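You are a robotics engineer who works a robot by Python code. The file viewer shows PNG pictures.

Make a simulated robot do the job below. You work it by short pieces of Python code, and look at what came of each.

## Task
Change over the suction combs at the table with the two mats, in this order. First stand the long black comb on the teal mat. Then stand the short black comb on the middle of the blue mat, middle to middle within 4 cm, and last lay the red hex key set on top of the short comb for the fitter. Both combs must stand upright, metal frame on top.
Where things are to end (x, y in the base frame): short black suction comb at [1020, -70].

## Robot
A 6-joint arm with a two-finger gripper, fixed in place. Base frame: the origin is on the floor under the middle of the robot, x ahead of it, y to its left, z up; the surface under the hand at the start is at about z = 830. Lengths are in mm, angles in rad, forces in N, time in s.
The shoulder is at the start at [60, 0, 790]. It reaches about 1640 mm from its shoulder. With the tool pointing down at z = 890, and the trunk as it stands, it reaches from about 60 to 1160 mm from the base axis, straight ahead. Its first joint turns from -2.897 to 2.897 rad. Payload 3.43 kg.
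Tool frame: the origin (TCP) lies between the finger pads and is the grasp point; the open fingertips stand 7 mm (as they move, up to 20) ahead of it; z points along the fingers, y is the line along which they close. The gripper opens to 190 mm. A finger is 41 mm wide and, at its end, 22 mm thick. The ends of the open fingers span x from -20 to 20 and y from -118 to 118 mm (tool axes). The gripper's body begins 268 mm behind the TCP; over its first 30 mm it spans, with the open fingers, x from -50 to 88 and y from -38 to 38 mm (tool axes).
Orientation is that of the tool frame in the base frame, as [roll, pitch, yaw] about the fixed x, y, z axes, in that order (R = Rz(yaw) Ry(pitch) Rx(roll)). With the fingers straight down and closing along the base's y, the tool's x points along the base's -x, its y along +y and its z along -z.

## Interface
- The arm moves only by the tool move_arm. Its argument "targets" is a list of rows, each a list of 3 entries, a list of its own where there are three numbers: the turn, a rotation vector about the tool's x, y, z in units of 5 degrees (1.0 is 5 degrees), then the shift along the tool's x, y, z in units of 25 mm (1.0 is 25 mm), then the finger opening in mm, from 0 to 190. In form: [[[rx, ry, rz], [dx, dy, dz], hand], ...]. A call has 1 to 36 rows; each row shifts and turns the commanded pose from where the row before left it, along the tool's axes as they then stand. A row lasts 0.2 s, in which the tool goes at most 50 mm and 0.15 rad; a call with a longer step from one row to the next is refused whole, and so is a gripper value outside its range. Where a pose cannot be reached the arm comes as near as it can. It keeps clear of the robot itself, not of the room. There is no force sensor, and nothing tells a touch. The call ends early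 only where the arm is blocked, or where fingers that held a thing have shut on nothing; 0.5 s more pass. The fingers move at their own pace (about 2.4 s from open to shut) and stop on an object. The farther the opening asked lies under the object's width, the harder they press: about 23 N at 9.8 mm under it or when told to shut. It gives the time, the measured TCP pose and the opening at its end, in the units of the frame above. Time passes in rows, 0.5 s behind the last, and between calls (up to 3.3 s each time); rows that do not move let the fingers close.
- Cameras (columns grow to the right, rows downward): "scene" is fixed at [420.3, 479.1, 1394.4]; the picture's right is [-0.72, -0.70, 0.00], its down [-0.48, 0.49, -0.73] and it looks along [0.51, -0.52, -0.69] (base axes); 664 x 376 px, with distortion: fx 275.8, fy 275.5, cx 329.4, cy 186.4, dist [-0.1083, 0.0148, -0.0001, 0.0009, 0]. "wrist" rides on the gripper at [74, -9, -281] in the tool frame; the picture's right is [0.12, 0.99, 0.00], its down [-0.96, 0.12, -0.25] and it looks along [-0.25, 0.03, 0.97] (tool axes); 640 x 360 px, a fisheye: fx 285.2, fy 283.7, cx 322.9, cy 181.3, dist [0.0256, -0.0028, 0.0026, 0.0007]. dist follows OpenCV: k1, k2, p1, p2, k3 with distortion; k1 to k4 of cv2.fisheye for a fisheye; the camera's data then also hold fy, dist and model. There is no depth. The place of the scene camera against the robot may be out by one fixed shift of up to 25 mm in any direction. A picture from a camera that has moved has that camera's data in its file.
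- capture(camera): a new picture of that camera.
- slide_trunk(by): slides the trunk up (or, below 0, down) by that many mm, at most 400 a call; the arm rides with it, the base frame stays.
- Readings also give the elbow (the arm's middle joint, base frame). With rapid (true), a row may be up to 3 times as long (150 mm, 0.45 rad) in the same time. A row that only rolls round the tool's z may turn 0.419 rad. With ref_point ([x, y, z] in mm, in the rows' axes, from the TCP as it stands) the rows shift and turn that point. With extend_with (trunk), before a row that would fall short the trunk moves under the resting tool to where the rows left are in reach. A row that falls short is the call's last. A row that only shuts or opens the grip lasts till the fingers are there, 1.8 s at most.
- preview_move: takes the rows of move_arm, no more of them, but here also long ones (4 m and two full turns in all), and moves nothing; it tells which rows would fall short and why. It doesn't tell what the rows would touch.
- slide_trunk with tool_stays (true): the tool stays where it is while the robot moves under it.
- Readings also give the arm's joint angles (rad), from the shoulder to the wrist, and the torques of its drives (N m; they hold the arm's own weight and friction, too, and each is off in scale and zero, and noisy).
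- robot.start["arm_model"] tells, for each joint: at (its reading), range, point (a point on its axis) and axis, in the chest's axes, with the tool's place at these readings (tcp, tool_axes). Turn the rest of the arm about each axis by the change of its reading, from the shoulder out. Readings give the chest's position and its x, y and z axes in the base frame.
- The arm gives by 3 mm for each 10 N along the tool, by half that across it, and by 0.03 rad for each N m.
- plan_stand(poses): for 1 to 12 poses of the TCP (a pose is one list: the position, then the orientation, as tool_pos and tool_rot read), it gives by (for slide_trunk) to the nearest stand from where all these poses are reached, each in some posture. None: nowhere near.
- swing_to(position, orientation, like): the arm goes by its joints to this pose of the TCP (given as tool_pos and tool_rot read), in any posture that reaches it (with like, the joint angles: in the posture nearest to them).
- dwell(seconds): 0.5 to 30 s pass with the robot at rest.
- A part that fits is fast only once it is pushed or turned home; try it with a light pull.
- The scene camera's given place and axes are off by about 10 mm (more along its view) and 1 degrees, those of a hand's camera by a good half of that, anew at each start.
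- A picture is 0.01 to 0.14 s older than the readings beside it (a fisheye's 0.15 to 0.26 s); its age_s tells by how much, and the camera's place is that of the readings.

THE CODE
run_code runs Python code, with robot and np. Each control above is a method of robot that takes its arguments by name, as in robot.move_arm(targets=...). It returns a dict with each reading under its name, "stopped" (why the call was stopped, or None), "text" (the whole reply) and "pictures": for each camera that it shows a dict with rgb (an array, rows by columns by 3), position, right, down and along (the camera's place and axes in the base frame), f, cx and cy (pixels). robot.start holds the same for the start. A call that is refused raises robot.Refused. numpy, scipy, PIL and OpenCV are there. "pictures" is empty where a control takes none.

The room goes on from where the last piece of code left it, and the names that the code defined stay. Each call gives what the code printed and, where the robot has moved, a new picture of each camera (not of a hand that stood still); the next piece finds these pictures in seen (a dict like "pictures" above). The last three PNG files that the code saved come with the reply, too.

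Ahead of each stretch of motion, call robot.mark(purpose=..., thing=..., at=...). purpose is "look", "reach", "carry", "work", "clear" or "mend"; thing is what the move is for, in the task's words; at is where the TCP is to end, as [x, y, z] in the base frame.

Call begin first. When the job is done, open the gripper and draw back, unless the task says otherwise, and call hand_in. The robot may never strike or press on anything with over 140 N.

Request:
begin()

```text
The code runs in /workdir/runs/start0.
time_s: 0.0
tool_pos: [706.7, -263.2, 1226.1]
tool_rot: [3.141, 0.0, -3.141]
width: 189.9
joint angles: [0.386, 0.239, 0.0, 1.08, 0.0, 1.822, -0.386]
joint torques: [-2.45, -41.9, 0.55, -22.45, -0.13, -0.4, -1.01]
elbow: [261.1, -83.6, 1464.5]
trunk travel left (down, up): [-165.0, 75.0]
chest position: [0.1, -0.5, 789.9]
chest axes: [[1.0, 0.0, -0.0001], [0.0, 1.0, 0.0], [0.0001, 0.0, 1.0]]
at 0 s; pictures: scene, wrist
```

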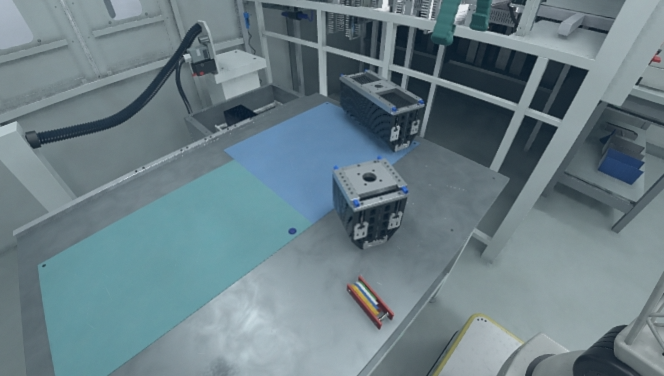

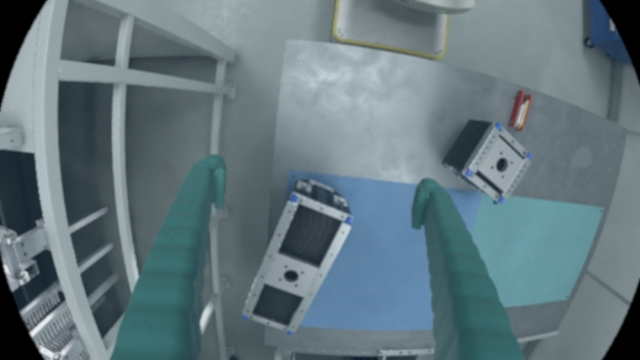

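```python
import cv2
from PIL import Image
s=robot.start
for k,v in s.items():
    if k!='pictures': print(k,v)
for c,p in s['pictures'].items():
    print(c,{k:v for k,v in p.items() if k!='rgb'})
    Image.fromarray(p['rgb']).resize((p['rgb'].shape[1]*3,p['rgb'].shape[0]*3),Image.LANCZOS).save(c+'0.png')
```

```text
stopped None
text time_s: 0.0
tool_pos: [706.7, -263.2, 1226.1]
tool_rot: [3.141, 0.0, -3.141]
width: 189.9
joint angles: [0.386, 0.239, 0.0, 1.08, 0.0, 1.822, -0.386]
joint torques: [-2.45, -41.9, 0.55, -22.45, -0.13, -0.4, -1.01]
elbow: [261.1, -83.6, 1464.5]
trunk travel left (down, up): [-165.0, 75.0]
chest position: [0.1, -0.5, 789.9]
chest axes: [[1.0, 0.0, -0.0001], [0.0, 1.0, 0.0], [0.0001, 0.0, 1.0]]
time_s 0.0
tool_pos [706.7, -263.2, 1226.1]
tool_rot [3.141, 0.0, -3.141]
width 189.9
joint angles [0.386, 0.239, 0.0, 1.08, 0.0, 1.822, -0.386]
joint torques [-2.45, -41.9, 0.55, -22.45, -0.13, -0.4, -1.01]
elbow [261.1, -83.6, 1464.5]
trunk travel left (down, up) [-165.0, 75.0]
chest position [0.1, -0.5, 789.9]
chest axes [[1.0, 0.0, -0.0001], [0.0, 1.0, 0.0], [0.0001, 0.0, 1.0]]
arm_model {'at': [0.38607, 0.23876, 0.0, 1.08001, 0.0, 1.82282, -0.38624], 'range': [[-2.86234, 2.86234], [-1.46608, 2.05949], [0.0, 0.0], [0.03491, 2.56563], [-2.86234, 2.86234], [-2.00713, 2.00713], [-3.00197, 3.00197]], 'point': [[60.0, 0.0, -214.3], [59.9, 0.0, 0.1], [106.4, -18.9, 206.4], [257.8, -80.4, 676.4], [393.9, -135.7, 763.4], [706.5, -262.8, 850.3], [706.5, -262.8, 780.3]], 'axis': [[0.0001, 0.0, -1.0], [0.3766, 0.9264, 0.0], [0.0, 0.0, 0.0], [0.3766, 0.9264, 0.0], [0.8971, -0.3647, 0.2495], [0.3766, 0.9264, -0.0001], [0.0001, -0.0001, -1.0]], 'slides': [False, False, False, False, False, False, False], 'tcp': [706.5, -262.8, 435.3], 'tool_axes': [[-1.0, 0.0,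 -0.0001], [0.0, 1.0, -0.0001], [0.0001, -0.0001, -1.0]]}
scene {'position': array([ 420.3,  479.1, 1394.4]), 'right': array([-0.7171, -0.697 ,  0.    ]), 'down': array([-0.479 ,  0.4928, -0.7265]), 'along': array([ 0.5064, -0.521 , -0.6872]), 'f': 275.8, 'cx': 329.4, 'cy': 186.4, 'fy': 275.5, 'dist': array([-1.083e-01,  1.480e-02, -1.000e-04,  9.000e-04,  0.000e+00]), 'model': 'radial', 'age_s': 0.116}
wrist {'position': array([ 632.8, -272.5, 1505.2]), 'right': array([-0.118 ,  0.993 ,  0.0018]), 'down': array([0.9625, 0.1139, 0.246 ]), 'along': array([ 0.2442,  0.0307, -0.9693]), 'f': 285.2, 'cx': 322.9, 'cy': 181.3, 'fy': 283.7, 'dist': array([ 0.0256, -0.0028,  0.0026,  0.0007]), 'model': 'fisheye', 'age_s': 0.188}
at 0 s; pictures: scene0.png, wrist0.png
```

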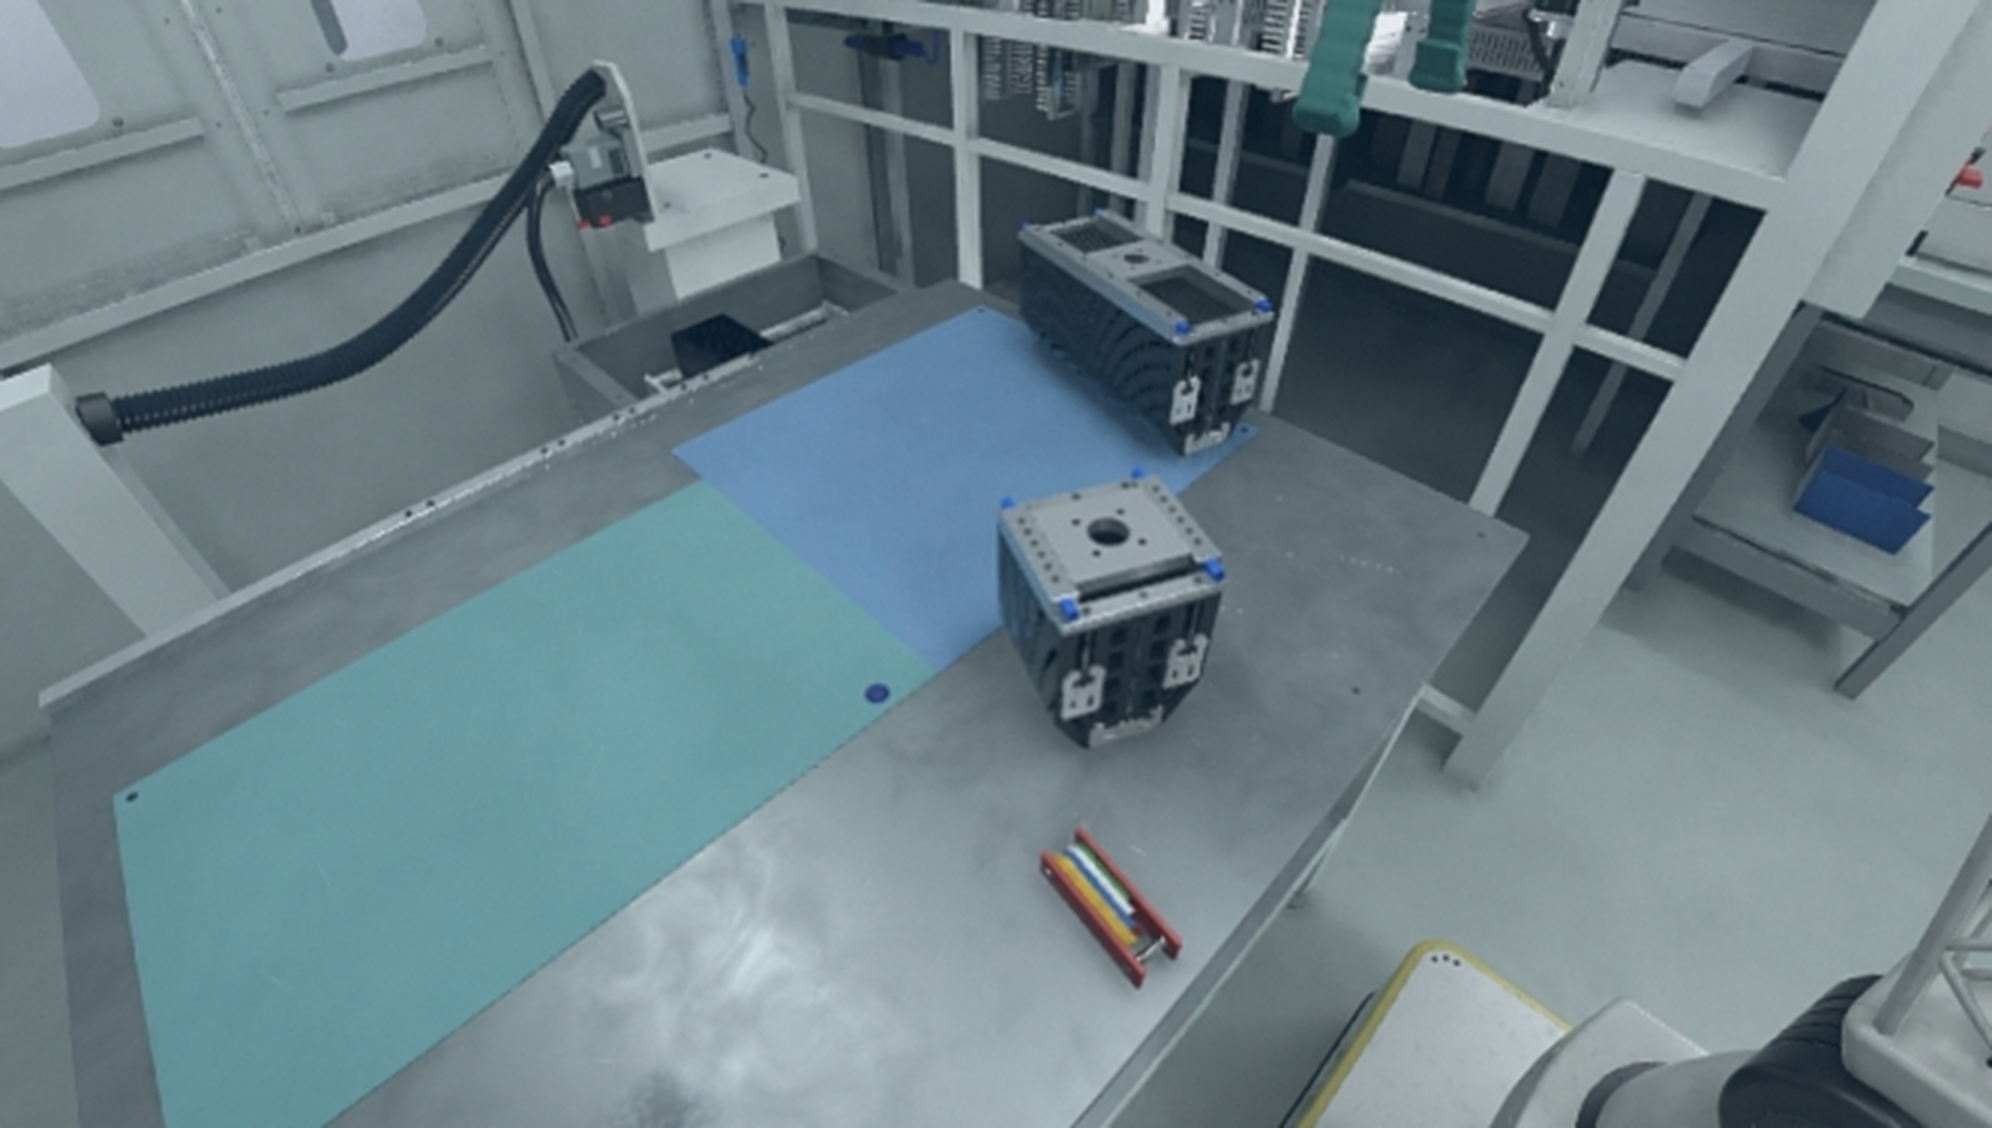

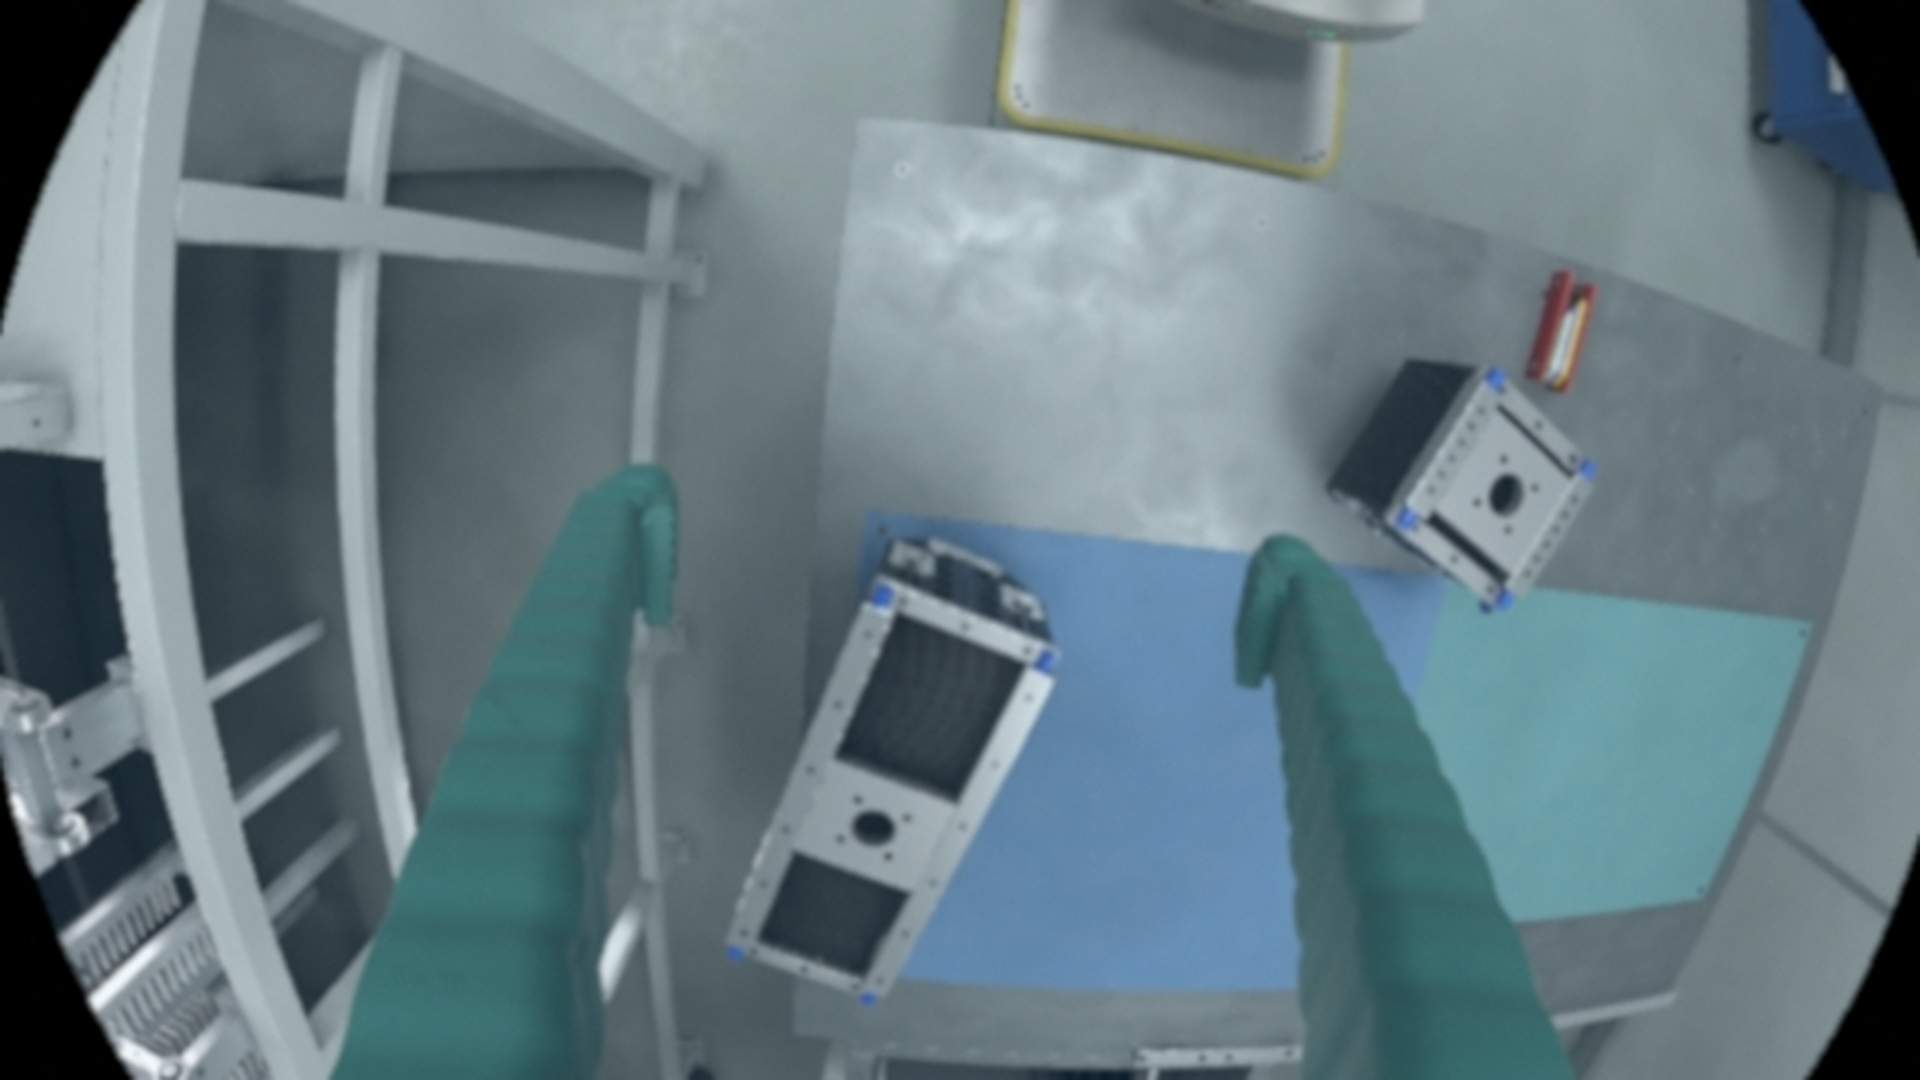

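```python
from scipy.spatial.transform import Rotation as Rot
from PIL import ImageDraw
def Kd(p):
    return np.array([[p['f'],0,p['cx']],[0,p['fy'],p['cy']],[0,0,1.]]),np.array(p['dist'],float)
def Rc(p): return np.stack([p['right'],p['down'],p['along']],1)
def ray(p,uv):
    K,D=Kd(p); a=np.array(uv,float).reshape(1,1,2)
    if p['model']=='fisheye': n=cv2.fisheye.undistortPoints(a,K,D)[0,0]
    else: n=cv2.undistortPointsIter(a,K,D,None,None,(3,100,1e-9))[0,0]
    d=Rc(p)@np.array([n[0],n[1],1.]); return d/np.linalg.norm(d)
def proj(p,X):
    K,D=Kd(p); X=np.array(X,float).reshape(-1,3); c=(X-p['position'])@Rc(p)
    if p['model']=='fisheye': u=cv2.fisheye.projectPoints(c.reshape(-1,1,3),np.zeros(3),np.zeros(3),K,D)[0]
    else: u=cv2.projectPoints(c.reshape(-1,1,3),np.zeros(3),np.zeros(3),K,D)[0]
    return u.reshape(-1,2)
def onz(p,uv,z):
    d=ray(p,uv); return p['position']+d*(z-p['position'][2])/d[2]
def tri(*obs):
    A=np.zeros((3,3));b=np.zeros(3)
    for p,uv in obs:
        d=ray(p,uv);M=np.eye(3)-np.outer(d,d);A+=M;b+=M@p['position']
    X=np.linalg.solve(A,b)
    return X,[float(np.linalg.norm(np.cross(X-p['position'],ray(p,uv)))) for p,uv in obs]
def crop(p,box,k,name,pts=None,step=10,gamma=1.0):
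    x0,y0,x1,y1=box
    a=p['rgb'][y0:y1,x0:x1]
    if gamma!=1: a=(255*(a/255.)**gamma).astype(np.uint8)
    im=Image.fromarray(a).resize(((x1-x0)*k,(y1-y0)*k),Image.BICUBIC)
    d=ImageDraw.Draw(im)
    for x in range((x0//step+1)*step,x1,step):
        X=(x-x0+.5)*k; d.line([X,0,X,8],fill='yellow'); d.text((X+2,8),str(x),fill='yellow')
    for y in range((y0//step+1)*step,y1,step):
        Y=(y-y0+.5)*k; d.line([0,Y,8,Y],fill='yellow'); d.text((10,Y-4),str(y),fill='yellow')
    if pts is not None:
        for u,v in pts:
            X=(u-x0+.5)*k;Y=(v-y0+.5)*k; d.ellipse([X-3,Y-3,X+3,Y+3],outline='red')
    im.save(name)
S0=s['pictures']['scene'];W0=s['pictures']['wrist']
crop(S0,(330,60,440,160),12,'a.png',gamma=.7)
crop(S0,(320,145,420,255),12,'b.png',gamma=.7)
crop(W0,(230,165,370,345),8,'c.png',gamma=.7)
```

```text
at 0 s; pictures: a.png, b.png, c.png
```

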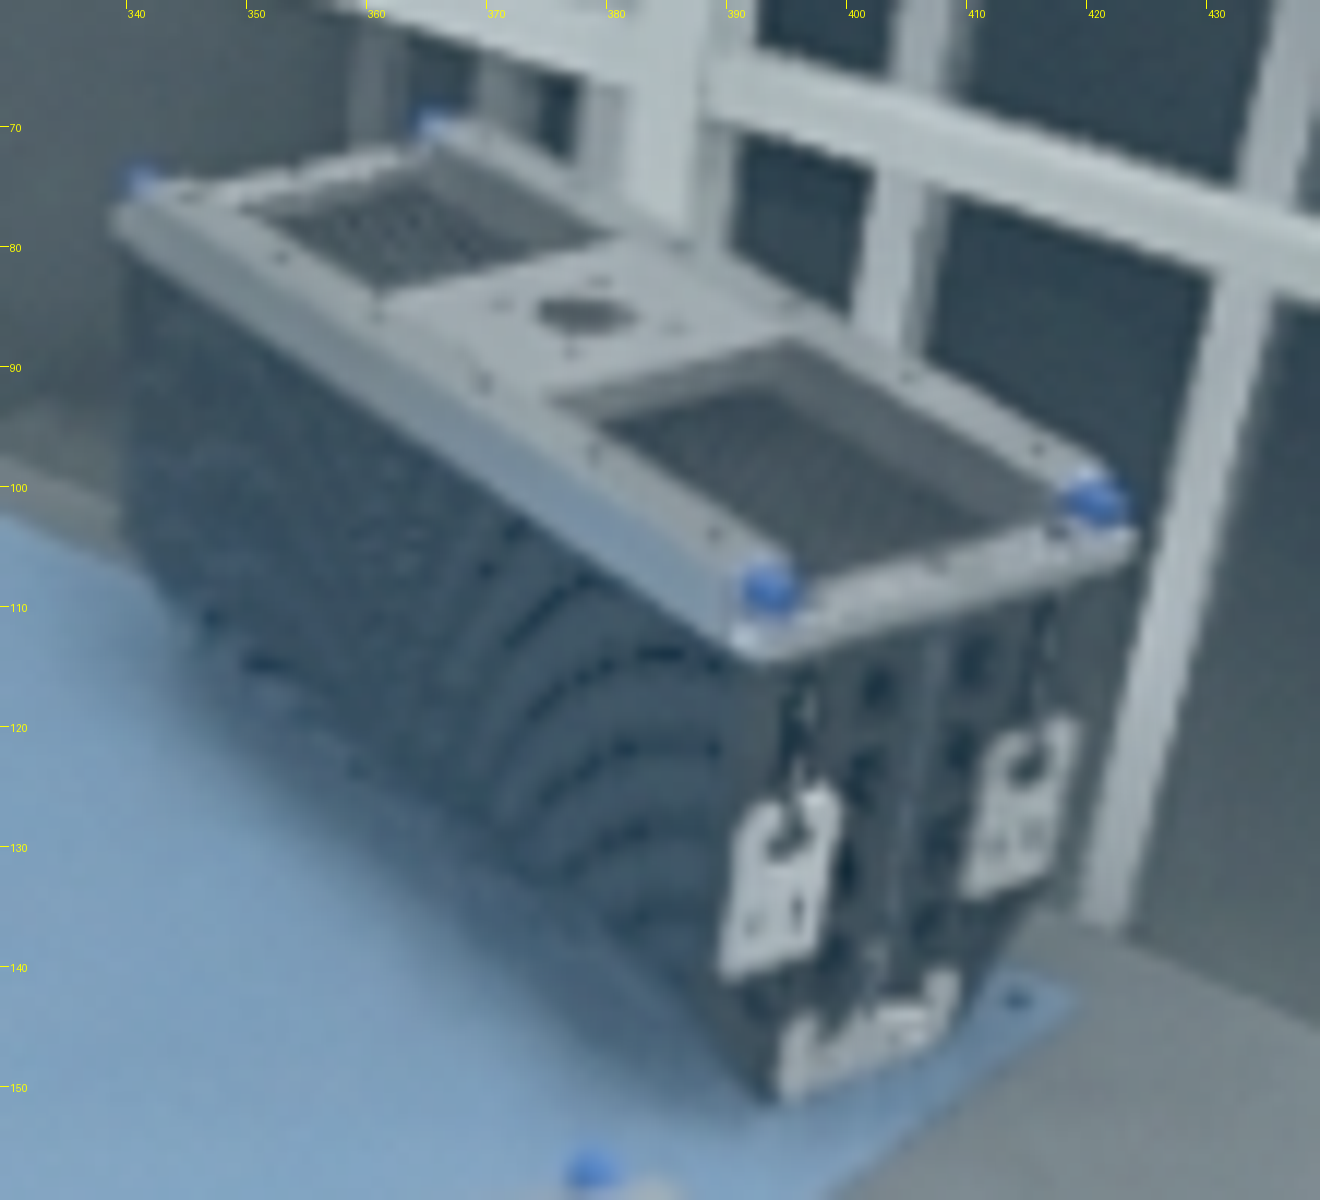

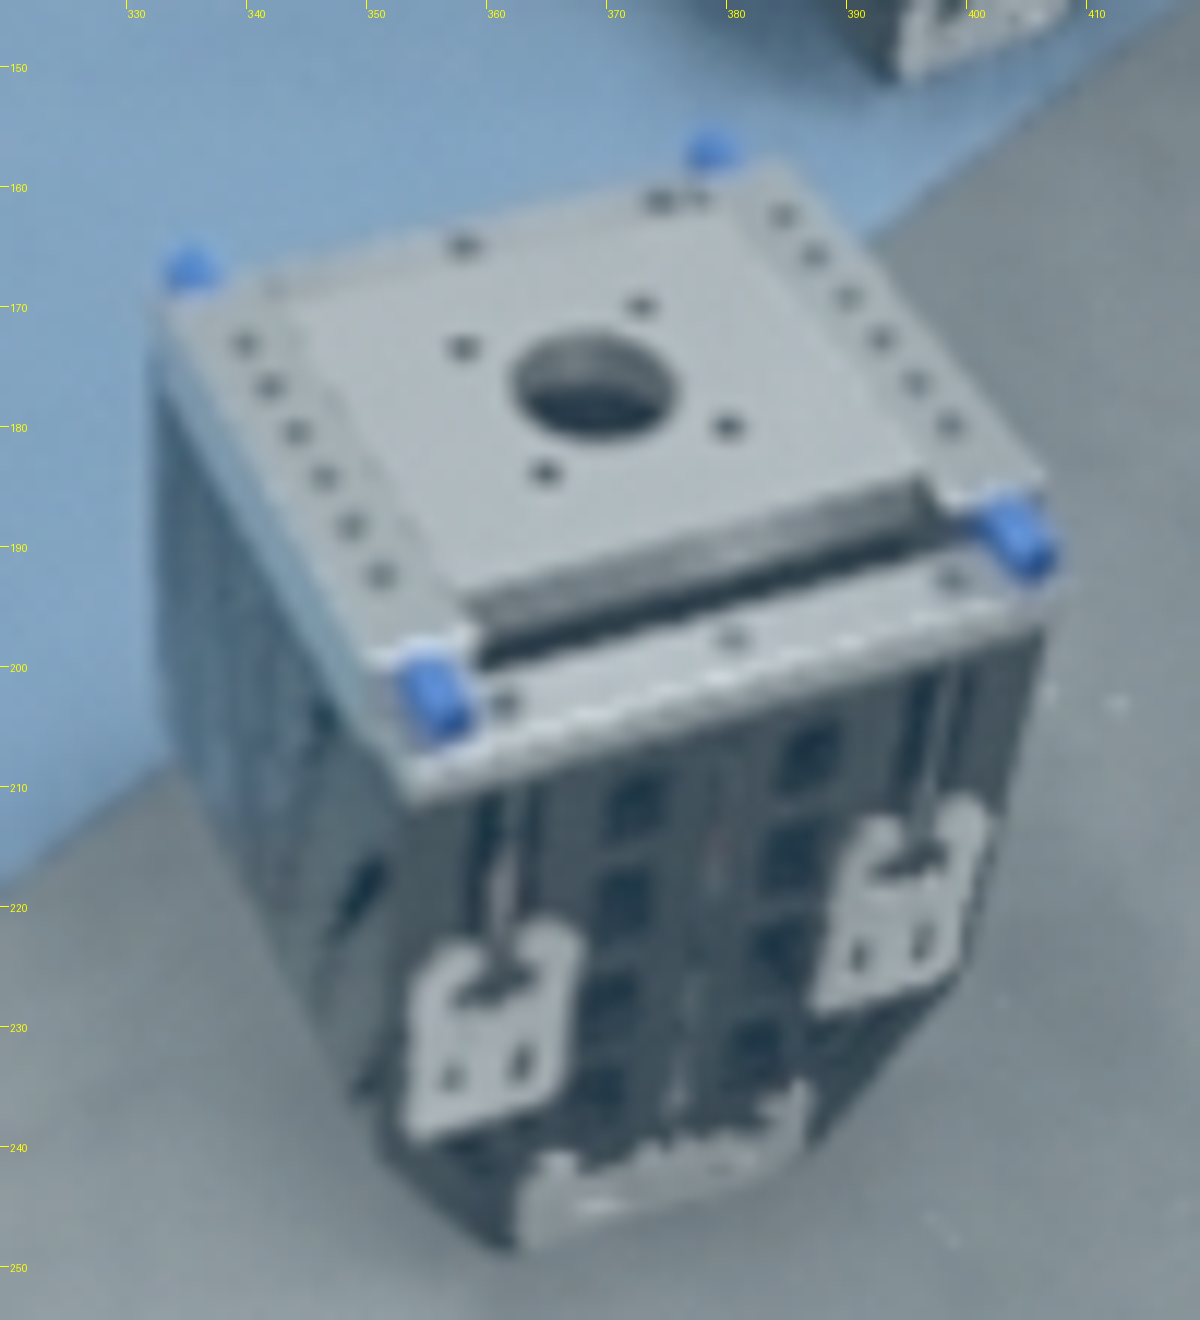

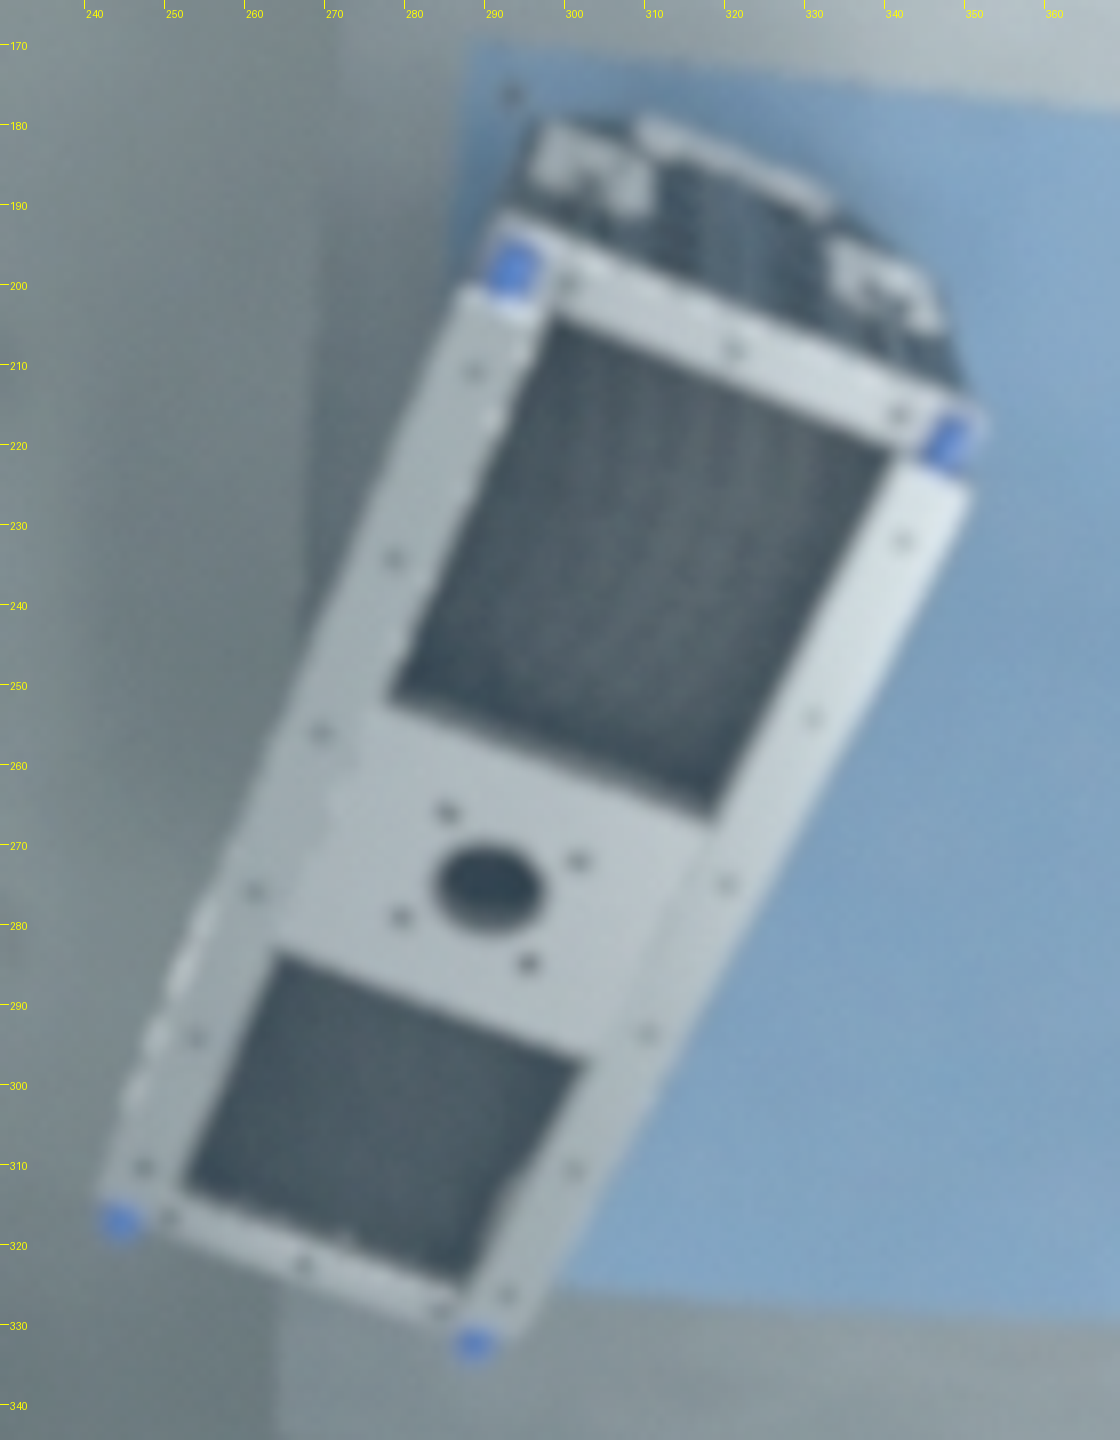

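```python
crop(W0,(430,80,550,215),10,'a.png',gamma=.7)
crop(S0,(335,265,405,340),16,'b.png',gamma=.8)
crop(S0,(420,0,510,60),14,'c.png',gamma=.8)
```

```text
at 0 s; pictures: a.png, b.png, c.png
```

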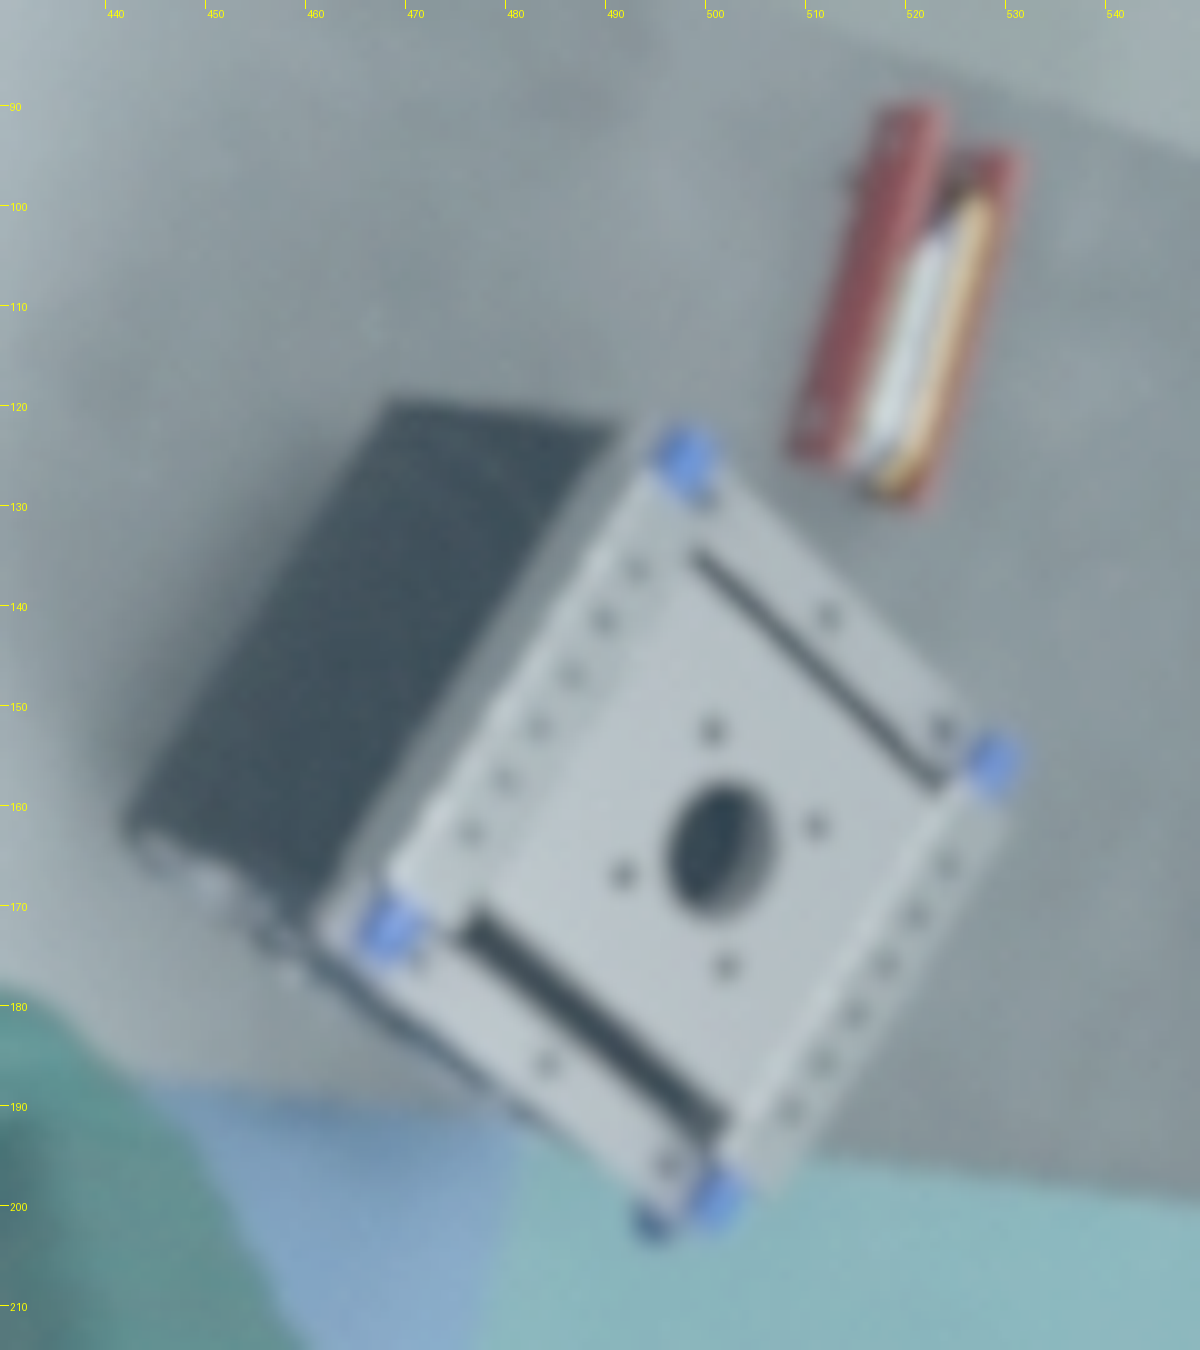

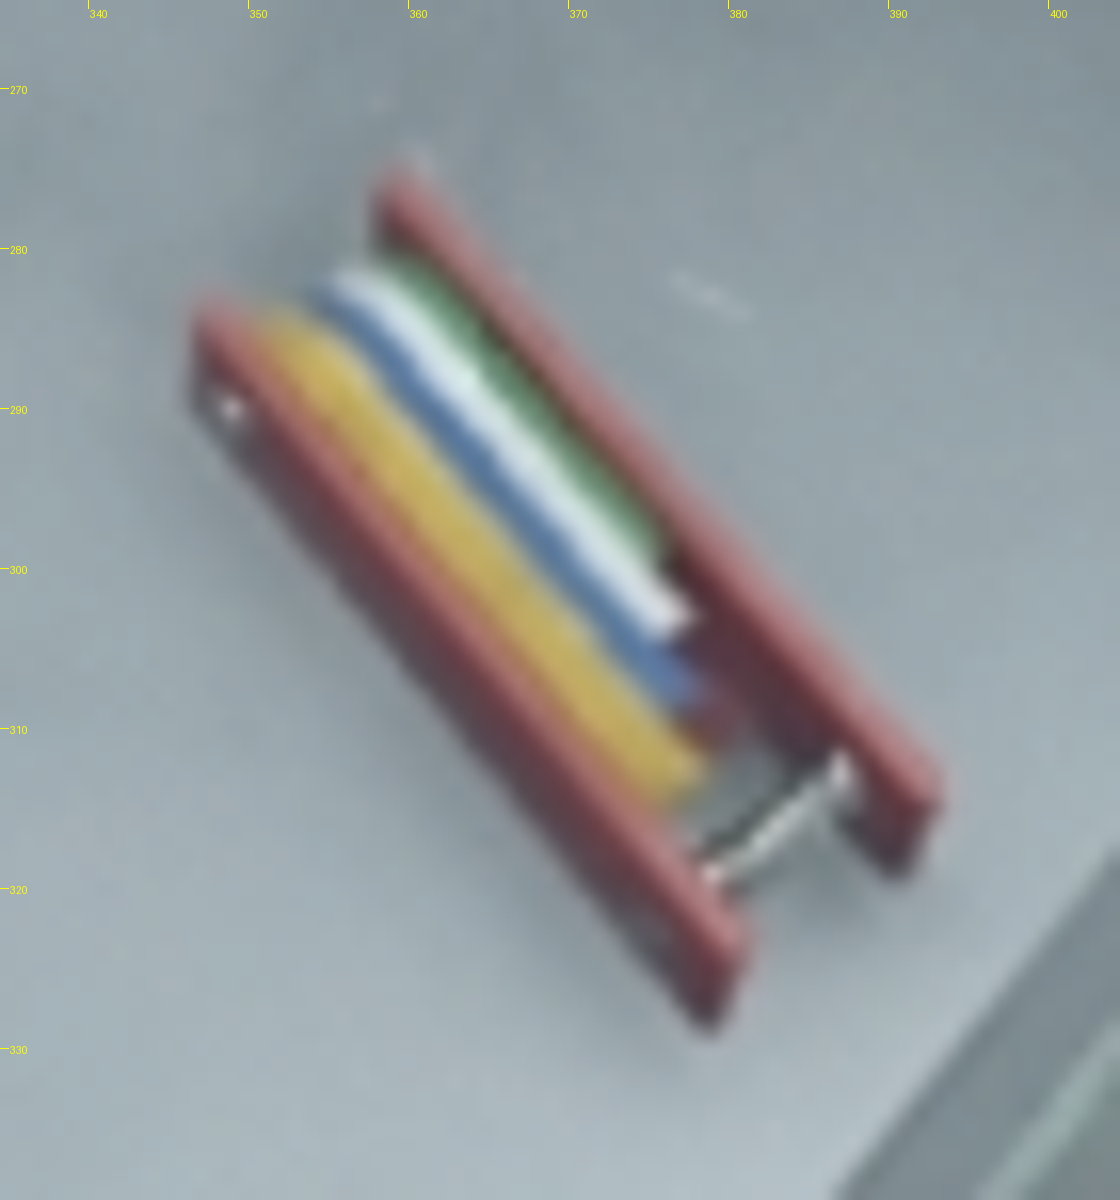

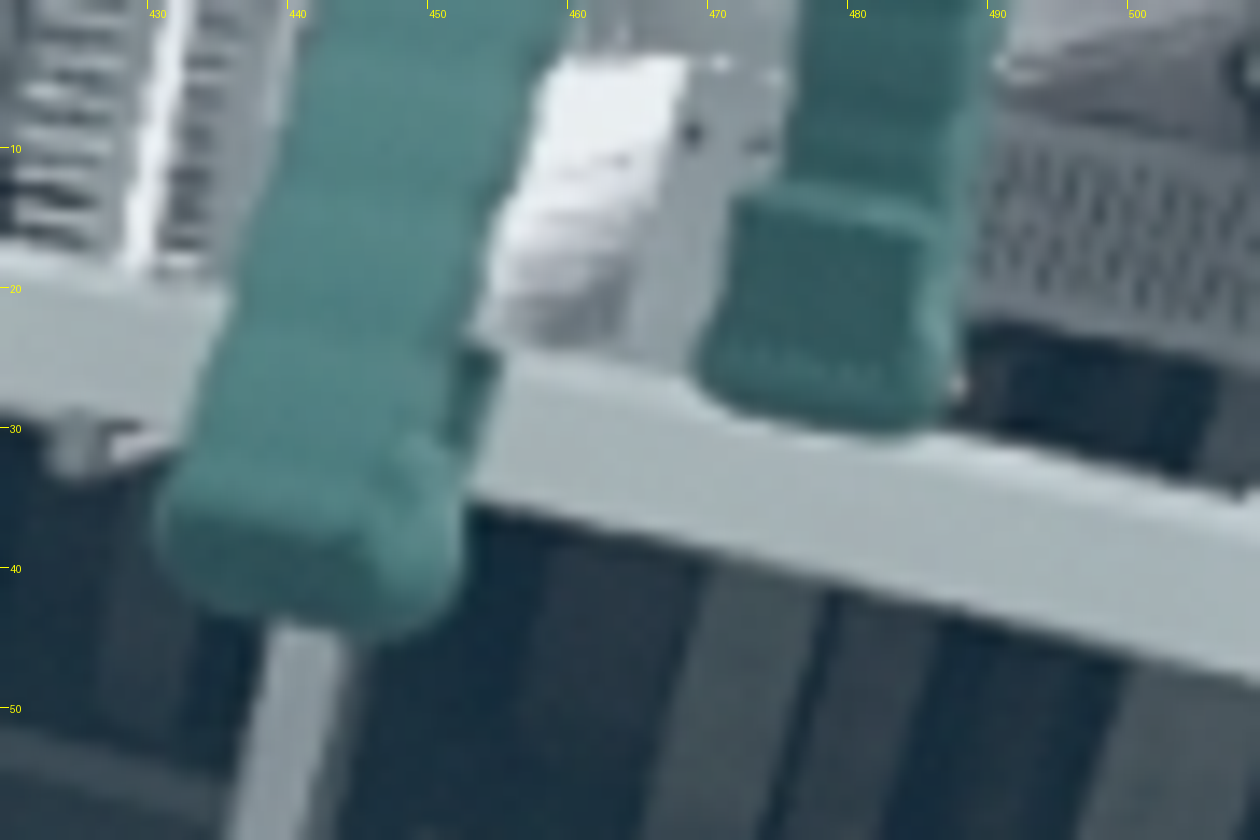

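```python
np.set_printoptions(precision=1,suppress=True,linewidth=150)
def cp(o,k): return lambda X,Y:(o[0]+X/k-.5,o[1]+Y/k-.5)
sl=cp((330,60),12);wl=cp((230,165),8);ss=cp((320,145),12);ws=cp((430,80),10);f3=cp((0,0),3);sk=cp((335,265),16)
F={
'Lpin_n+':(sl(770,588),wl(948,443)),'Lpin_n-':(sl(1093,502),wl(513,268)),'Lpin_f+':(sl(142,180),wl(474,1344)),'Lpin_f-':(sl(432,123),wl(120,1222)),
'Lhole':(sl(585,315),wl(490,889)),
'Lr+1':(sl(714,533),wl(903,541)),'Lr+2':(sl(594,453),wl(813,718)),'Lr+3':(sl(485,381),wl(727,884)),'Lr+4':(sl(378,315),wl(648,1034)),'Lr+5':(sl(281,258),wl(574,1171)),
'Lr-1':(sl(1038,449),wl(475,372)),'Lr-2':(sl(907,375),wl(393,559)),
'matscrew':(sl(1017,998),wl(511,95)),
'Shole':(ss(595,385),ws(722,850)),'Sh1':(ss(545,473),ws(815,826)),'Sh2':(ss(728,427),ws(712,731)),'Sh3':(ss(641,306),ws(624,875)),'Sh4':(ss(463,348),ws(726,966)),
'Spin_n+':(ss(437,697),ws(993,763)),'Spin_n-':(ss(1018,537),ws(686,460)),'Spin_f-':(ss(712,152),ws(390,929)),'Spin_f+':(ss(192,270),ws(713,1198)),
'Sr+1':(ss(381,575),ws(947,864)),'Sr+6':(ss(245,344),ws(791,1111)),'Sr-1':(ss(951,426),ws(637,570)),'Sr-6':(ss(784,215),ws(471,833)),
'dot':(f3(877,693),ws(652,1224)),
'tscrew':(f3(1481,535),f3(902,169)),'tscrew2':(f3(1356,690),f3(1261,222)),'tcorner':(f3(1528,537),f3(860,119)),
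'tealscrew_far':(f3(132,797),f3(1701,889)),
'key_n-':(sk(935,790),ws(940,103)),'key_n+':(sk(742,945),ws(1020,152)),'key_f+':(sk(205,305),ws(925,510)),'key_f-':(sk(395,170),ws(842,470)),
}
P={}
for k,(a,b) in F.items():
    X,e=tri((S0,a),(W0,b));P[k]=X;print(k,X,np.round(e,1))
for n,uv in dict(b1=f3(672,452),b2=f3(980,305),b3=sl(1080,995),b4=f3(935,671),t1=f3(706,479),t2=f3(113,795)).items(): print(n,onz(S0,uv,830))
for n,uv in dict(b3=f3(866,511),b4=ws(525,1130),t3=f3(1812,623),t2=f3(1703,899)).items(): print(n,onz(W0,uv,830))
```

```text
Lpin_n+ [ 820.7 -203.1 1001.4] [8.8 8.8]
Lpin_n- [ 789.1 -309.3  999.9] [9.3 9.3]
Lpin_f+ [1120.1 -295.4 1003.7] [10.6 10.6]
Lpin_f- [1087.9 -399.6 1004.4] [12.2 12.2]
Lhole [ 953.4 -301.3 1006.4] [10.9 10.9]
Lr+1 [ 844.6 -210.9 1005.9] [9.4 9.4]
Lr+2 [ 894.1 -226.2 1006.9] [9.6 9.6]
Lr+3 [ 943.6 -241.8 1007.6] [10.5 10.5]
Lr+4 [ 993.8 -256.8 1007.6] [10.5 10.5]
Lr+5 [1044.1 -272.3 1006.7] [11.3 11.3]
Lr-1 [ 812.3 -315.7 1006.1] [10.6 10.6]
Lr-2 [ 863.3 -331.5 1006.2] [10.2 10.2]
matscrew [ 787.3 -326.8  832.2] [11.3 11.3]
Shole [ 675.8   99.8 1002. ] [5.7 5.7]
Sh1 [ 667.7  123.8 1001.3] [5.4 5.4]
Sh2 [ 652.1   91.7 1001.3] [5.7 5.7]
Sh3 [ 684.    76.2 1001.9] [6. 6.]
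Sh4 [ 699.8  107.9 1001.5] [5.5 5.5]
Spin_n+ [648.  174.8 996.8] [4.5 4.5]
Spin_n- [599.7  76.2 997.5] [5.1 5.1]
Spin_f- [703.7  25.3 998.8] [4.9 4.9]
Spin_f+ [751.7 122.9 998.2] [3.9 3.9]
Sr+1 [ 671.   163.2 1001.5] [4.8 4.8]
Sr+6 [ 728.7  134.8 1001.6] [5.2 5.2]
Sr-1 [ 623.    64.9 1002.3] [5.9 5.9]
Sr-6 [ 680.4   36.5 1002.9] [6.2 6.2]
dot [799.9 235.6 827.4] [6.7 6.7]
tscrew [ 497.7 -342.   827.2] [10.2 10.2]
tscrew2 [500.9 -52.2 828.6] [7.2 7.2]
tcorner [ 458.  -380.7  824.1] [11. 11.]
tealscrew_far [1157.9  770.9  831. ] [2.3 2.3]
key_n- [481.  244.3 854.2] [4.3 4.3]
key_n+ [486.9 275.4 853.9] [4.4 4.4]
key_f+ [589.4 257.8 855.2] [5.1 5.1]
key_f- [584.2 225.9 855.8] [5.5 5.5]
b1 [1234.9  178.5  830. ]
b2 [1235.7 -338.8  830. ]
b3 [ 763.6 -344.9  830. ]
b4 [772.8 184.9 830. ]
t1 [1159.   177.9  830. ]
t2 [1171.1  784.1  830. ]
b3 [ 784.1 -338.3  830. ]
b4 [783.3 185.7 830. ]
t3 [779.4 792.4 830. ]
t2 [1179.5  793.2  830. ]
at 0 s; pictures: none, as the robot has not moved
```

```python
from scipy.optimize import least_squares
def Rof(r): return Rot.from_euler('xyz',r['tool_rot']).as_matrix()
T0=(np.array(s['tool_pos']),Rof(s))
print('cam in tool',T0[1].T@(W0['position']-T0[0]))
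# finger shape in tool frame, on plane x=+20
def on_toolx(p,T,uv,x):
    o=T[1].T@(p['position']-T[0]);d=T[1].T@ray(p,uv);return o+d*(x-o[0])/d[0]
for n,uv in dict(Lpadtop=(670,622),Lpadtop_out=(645,620),Lpadtip=(676,495),Ltip=(650,464),Lfin=(634,620),Rpadtop=(1237,685),Rpadtop_out=(1262,686),Rpadtip=(1250,565),Rtip=(1280,535),Rfin=(1274,680)).items():
    print(n,on_toolx(W0,T0,f3(*uv),20),on_toolx(W0,T0,f3(*uv),-20))
crop(W0,(100,140,260,360),6,'a.png',gamma=.7)
crop(W0,(390,160,540,360),6,'b.png',gamma=.7)
def pose(x,y,z,yaw): return [x,y,z,np.pi,0,np.pi+np.radians(yaw)]
for ps in ([pose(958,-298,980,-17),pose(958,-298,1090,-17)],[pose(980,480,980,10),pose(980,480,1080,10)],[pose(1020,-70,1100,0)],[pose(535,252,845,-10)]):
    print(robot.plan_stand(poses=ps)['text'])
```

```text
cam in tool [  73.9   -9.1 -279.1]
Lpadtop [  20.   -55.2 -143.9] [-20.  -89.3 -43.6]
Lpadtop_out [  20.   -59.6 -144.6] [-20.  -97.1 -44.8]
Lpadtip [ 20.  -87.9 -45.2] [ -20.  -146.4  128.4]
Ltip [  20.  -112.3   -2.4] [ -20.  -188.9  202.9]
Lfin [  20.   -61.4 -145.3] [ -20.  -100.2  -46.1]
Rpadtop [  20.    45.  -144.2] [-20.   85.1 -44.1]
Rpadtop_out [  20.    50.  -143.7] [-20.   93.8 -43.2]
Rpadtip [ 20.   78.3 -50.8] [-20.  143.1 118.5]
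Rtip [ 20.  106.8   0.1] [-20.  192.8 207.3]
Rfin [  20.    53.6 -140.2] [-20.  100.1 -37.2]
by: None
by: None
by: None
by: 0.0
at 0 s; pictures: scene, wrist, a.png, b.png
```

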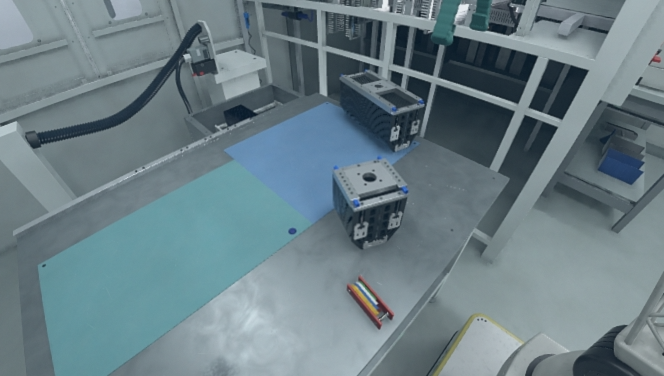

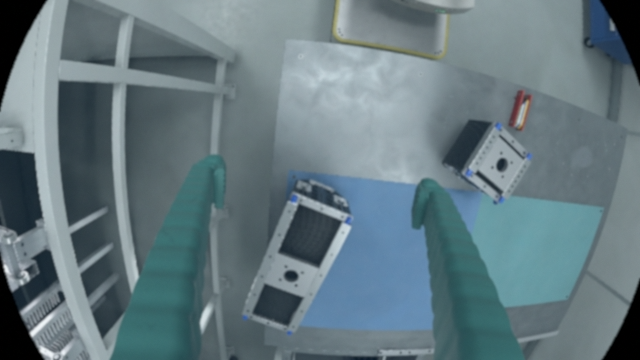

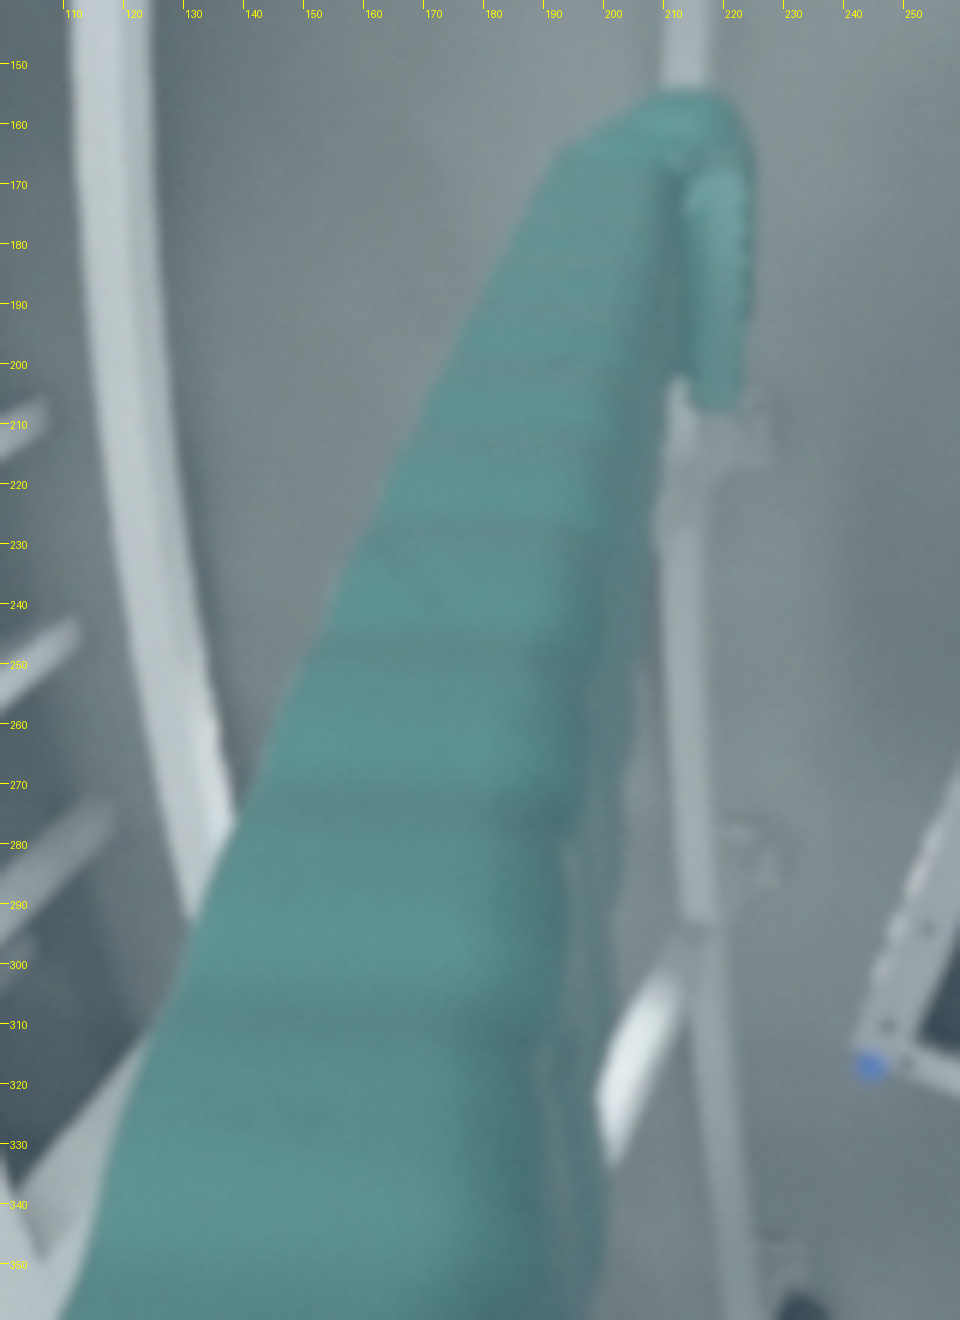

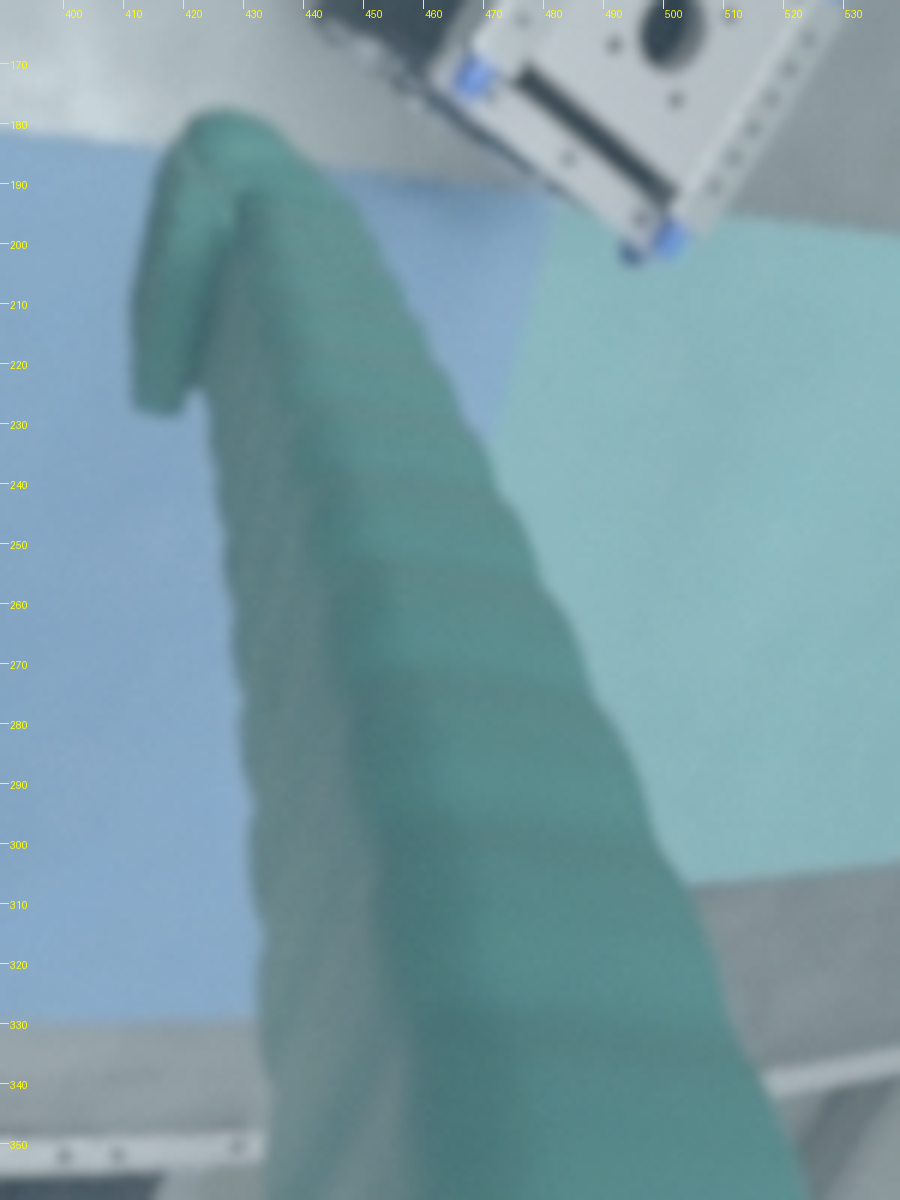

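```python
def Rdown(yaw,tilt=0):
    # yaw: heading (deg) of tool -x ; tilt>0 : fingers lean outward
    return Rot.from_euler('z',yaw,degrees=True).as_matrix()@Rot.from_euler('y',-tilt,degrees=True).as_matrix()@np.diag([-1.,1,-1])
def row(Ta,Tb,w):
    return [list(map(float,Rot.from_matrix(Ta[1].T@Tb[1]).as_rotvec()/np.radians(5))),list(map(float,Ta[1].T@(Tb[0]-Ta[0])/25)),float(w)]
def TT(x,y,z,yaw,tilt=0): return (np.array([x,y,z],float),Rdown(yaw,tilt))
def prev(Ts,T=T0):
    rows=[]
    for t in Ts: rows.append(row(T,t,190));T=t
    print(robot.preview_move(targets=rows)['text'])
prev([TT(958,-298,1070,-17),TT(958,-298,975,-17),TT(958,-298,1030,-17),TT(1020,100,1030,0),TT(965,420,1020,10),TT(965,420,975,10),TT(965,420,1040,10)])
for ps in ([pose(958,-298,980,-17)],[pose(958,-298,1040,-17)],[pose(965,420,980,10)],[pose(965,420,1040,10)],[pose(1020,-70,1020,0)],[pose(1020,-70,1060,0)]):
    print(ps,robot.plan_stand(poses=ps)['text'])
```

```text
every row is in reach
[[958, -298, 980, 3.141592653589793, 0, np.float64(2.844886680750757)]] by: 0.0
[[958, -298, 1040, 3.141592653589793, 0, np.float64(2.844886680750757)]] by: 0.0
[[965, 420, 980, 3.141592653589793, 0, np.float64(3.316125578789226)]] by: None
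[[965, 420, 1040, 3.141592653589793, 0, np.float64(3.316125578789226)]] by: None
[[1020, -70, 1020, 3.141592653589793, 0, np.float64(3.141592653589793)]] by: 0.0
[[1020, -70, 1060, 3.141592653589793, 0, np.float64(3.141592653589793)]] by: None
at 0 s; pictures: scene, wrist
```

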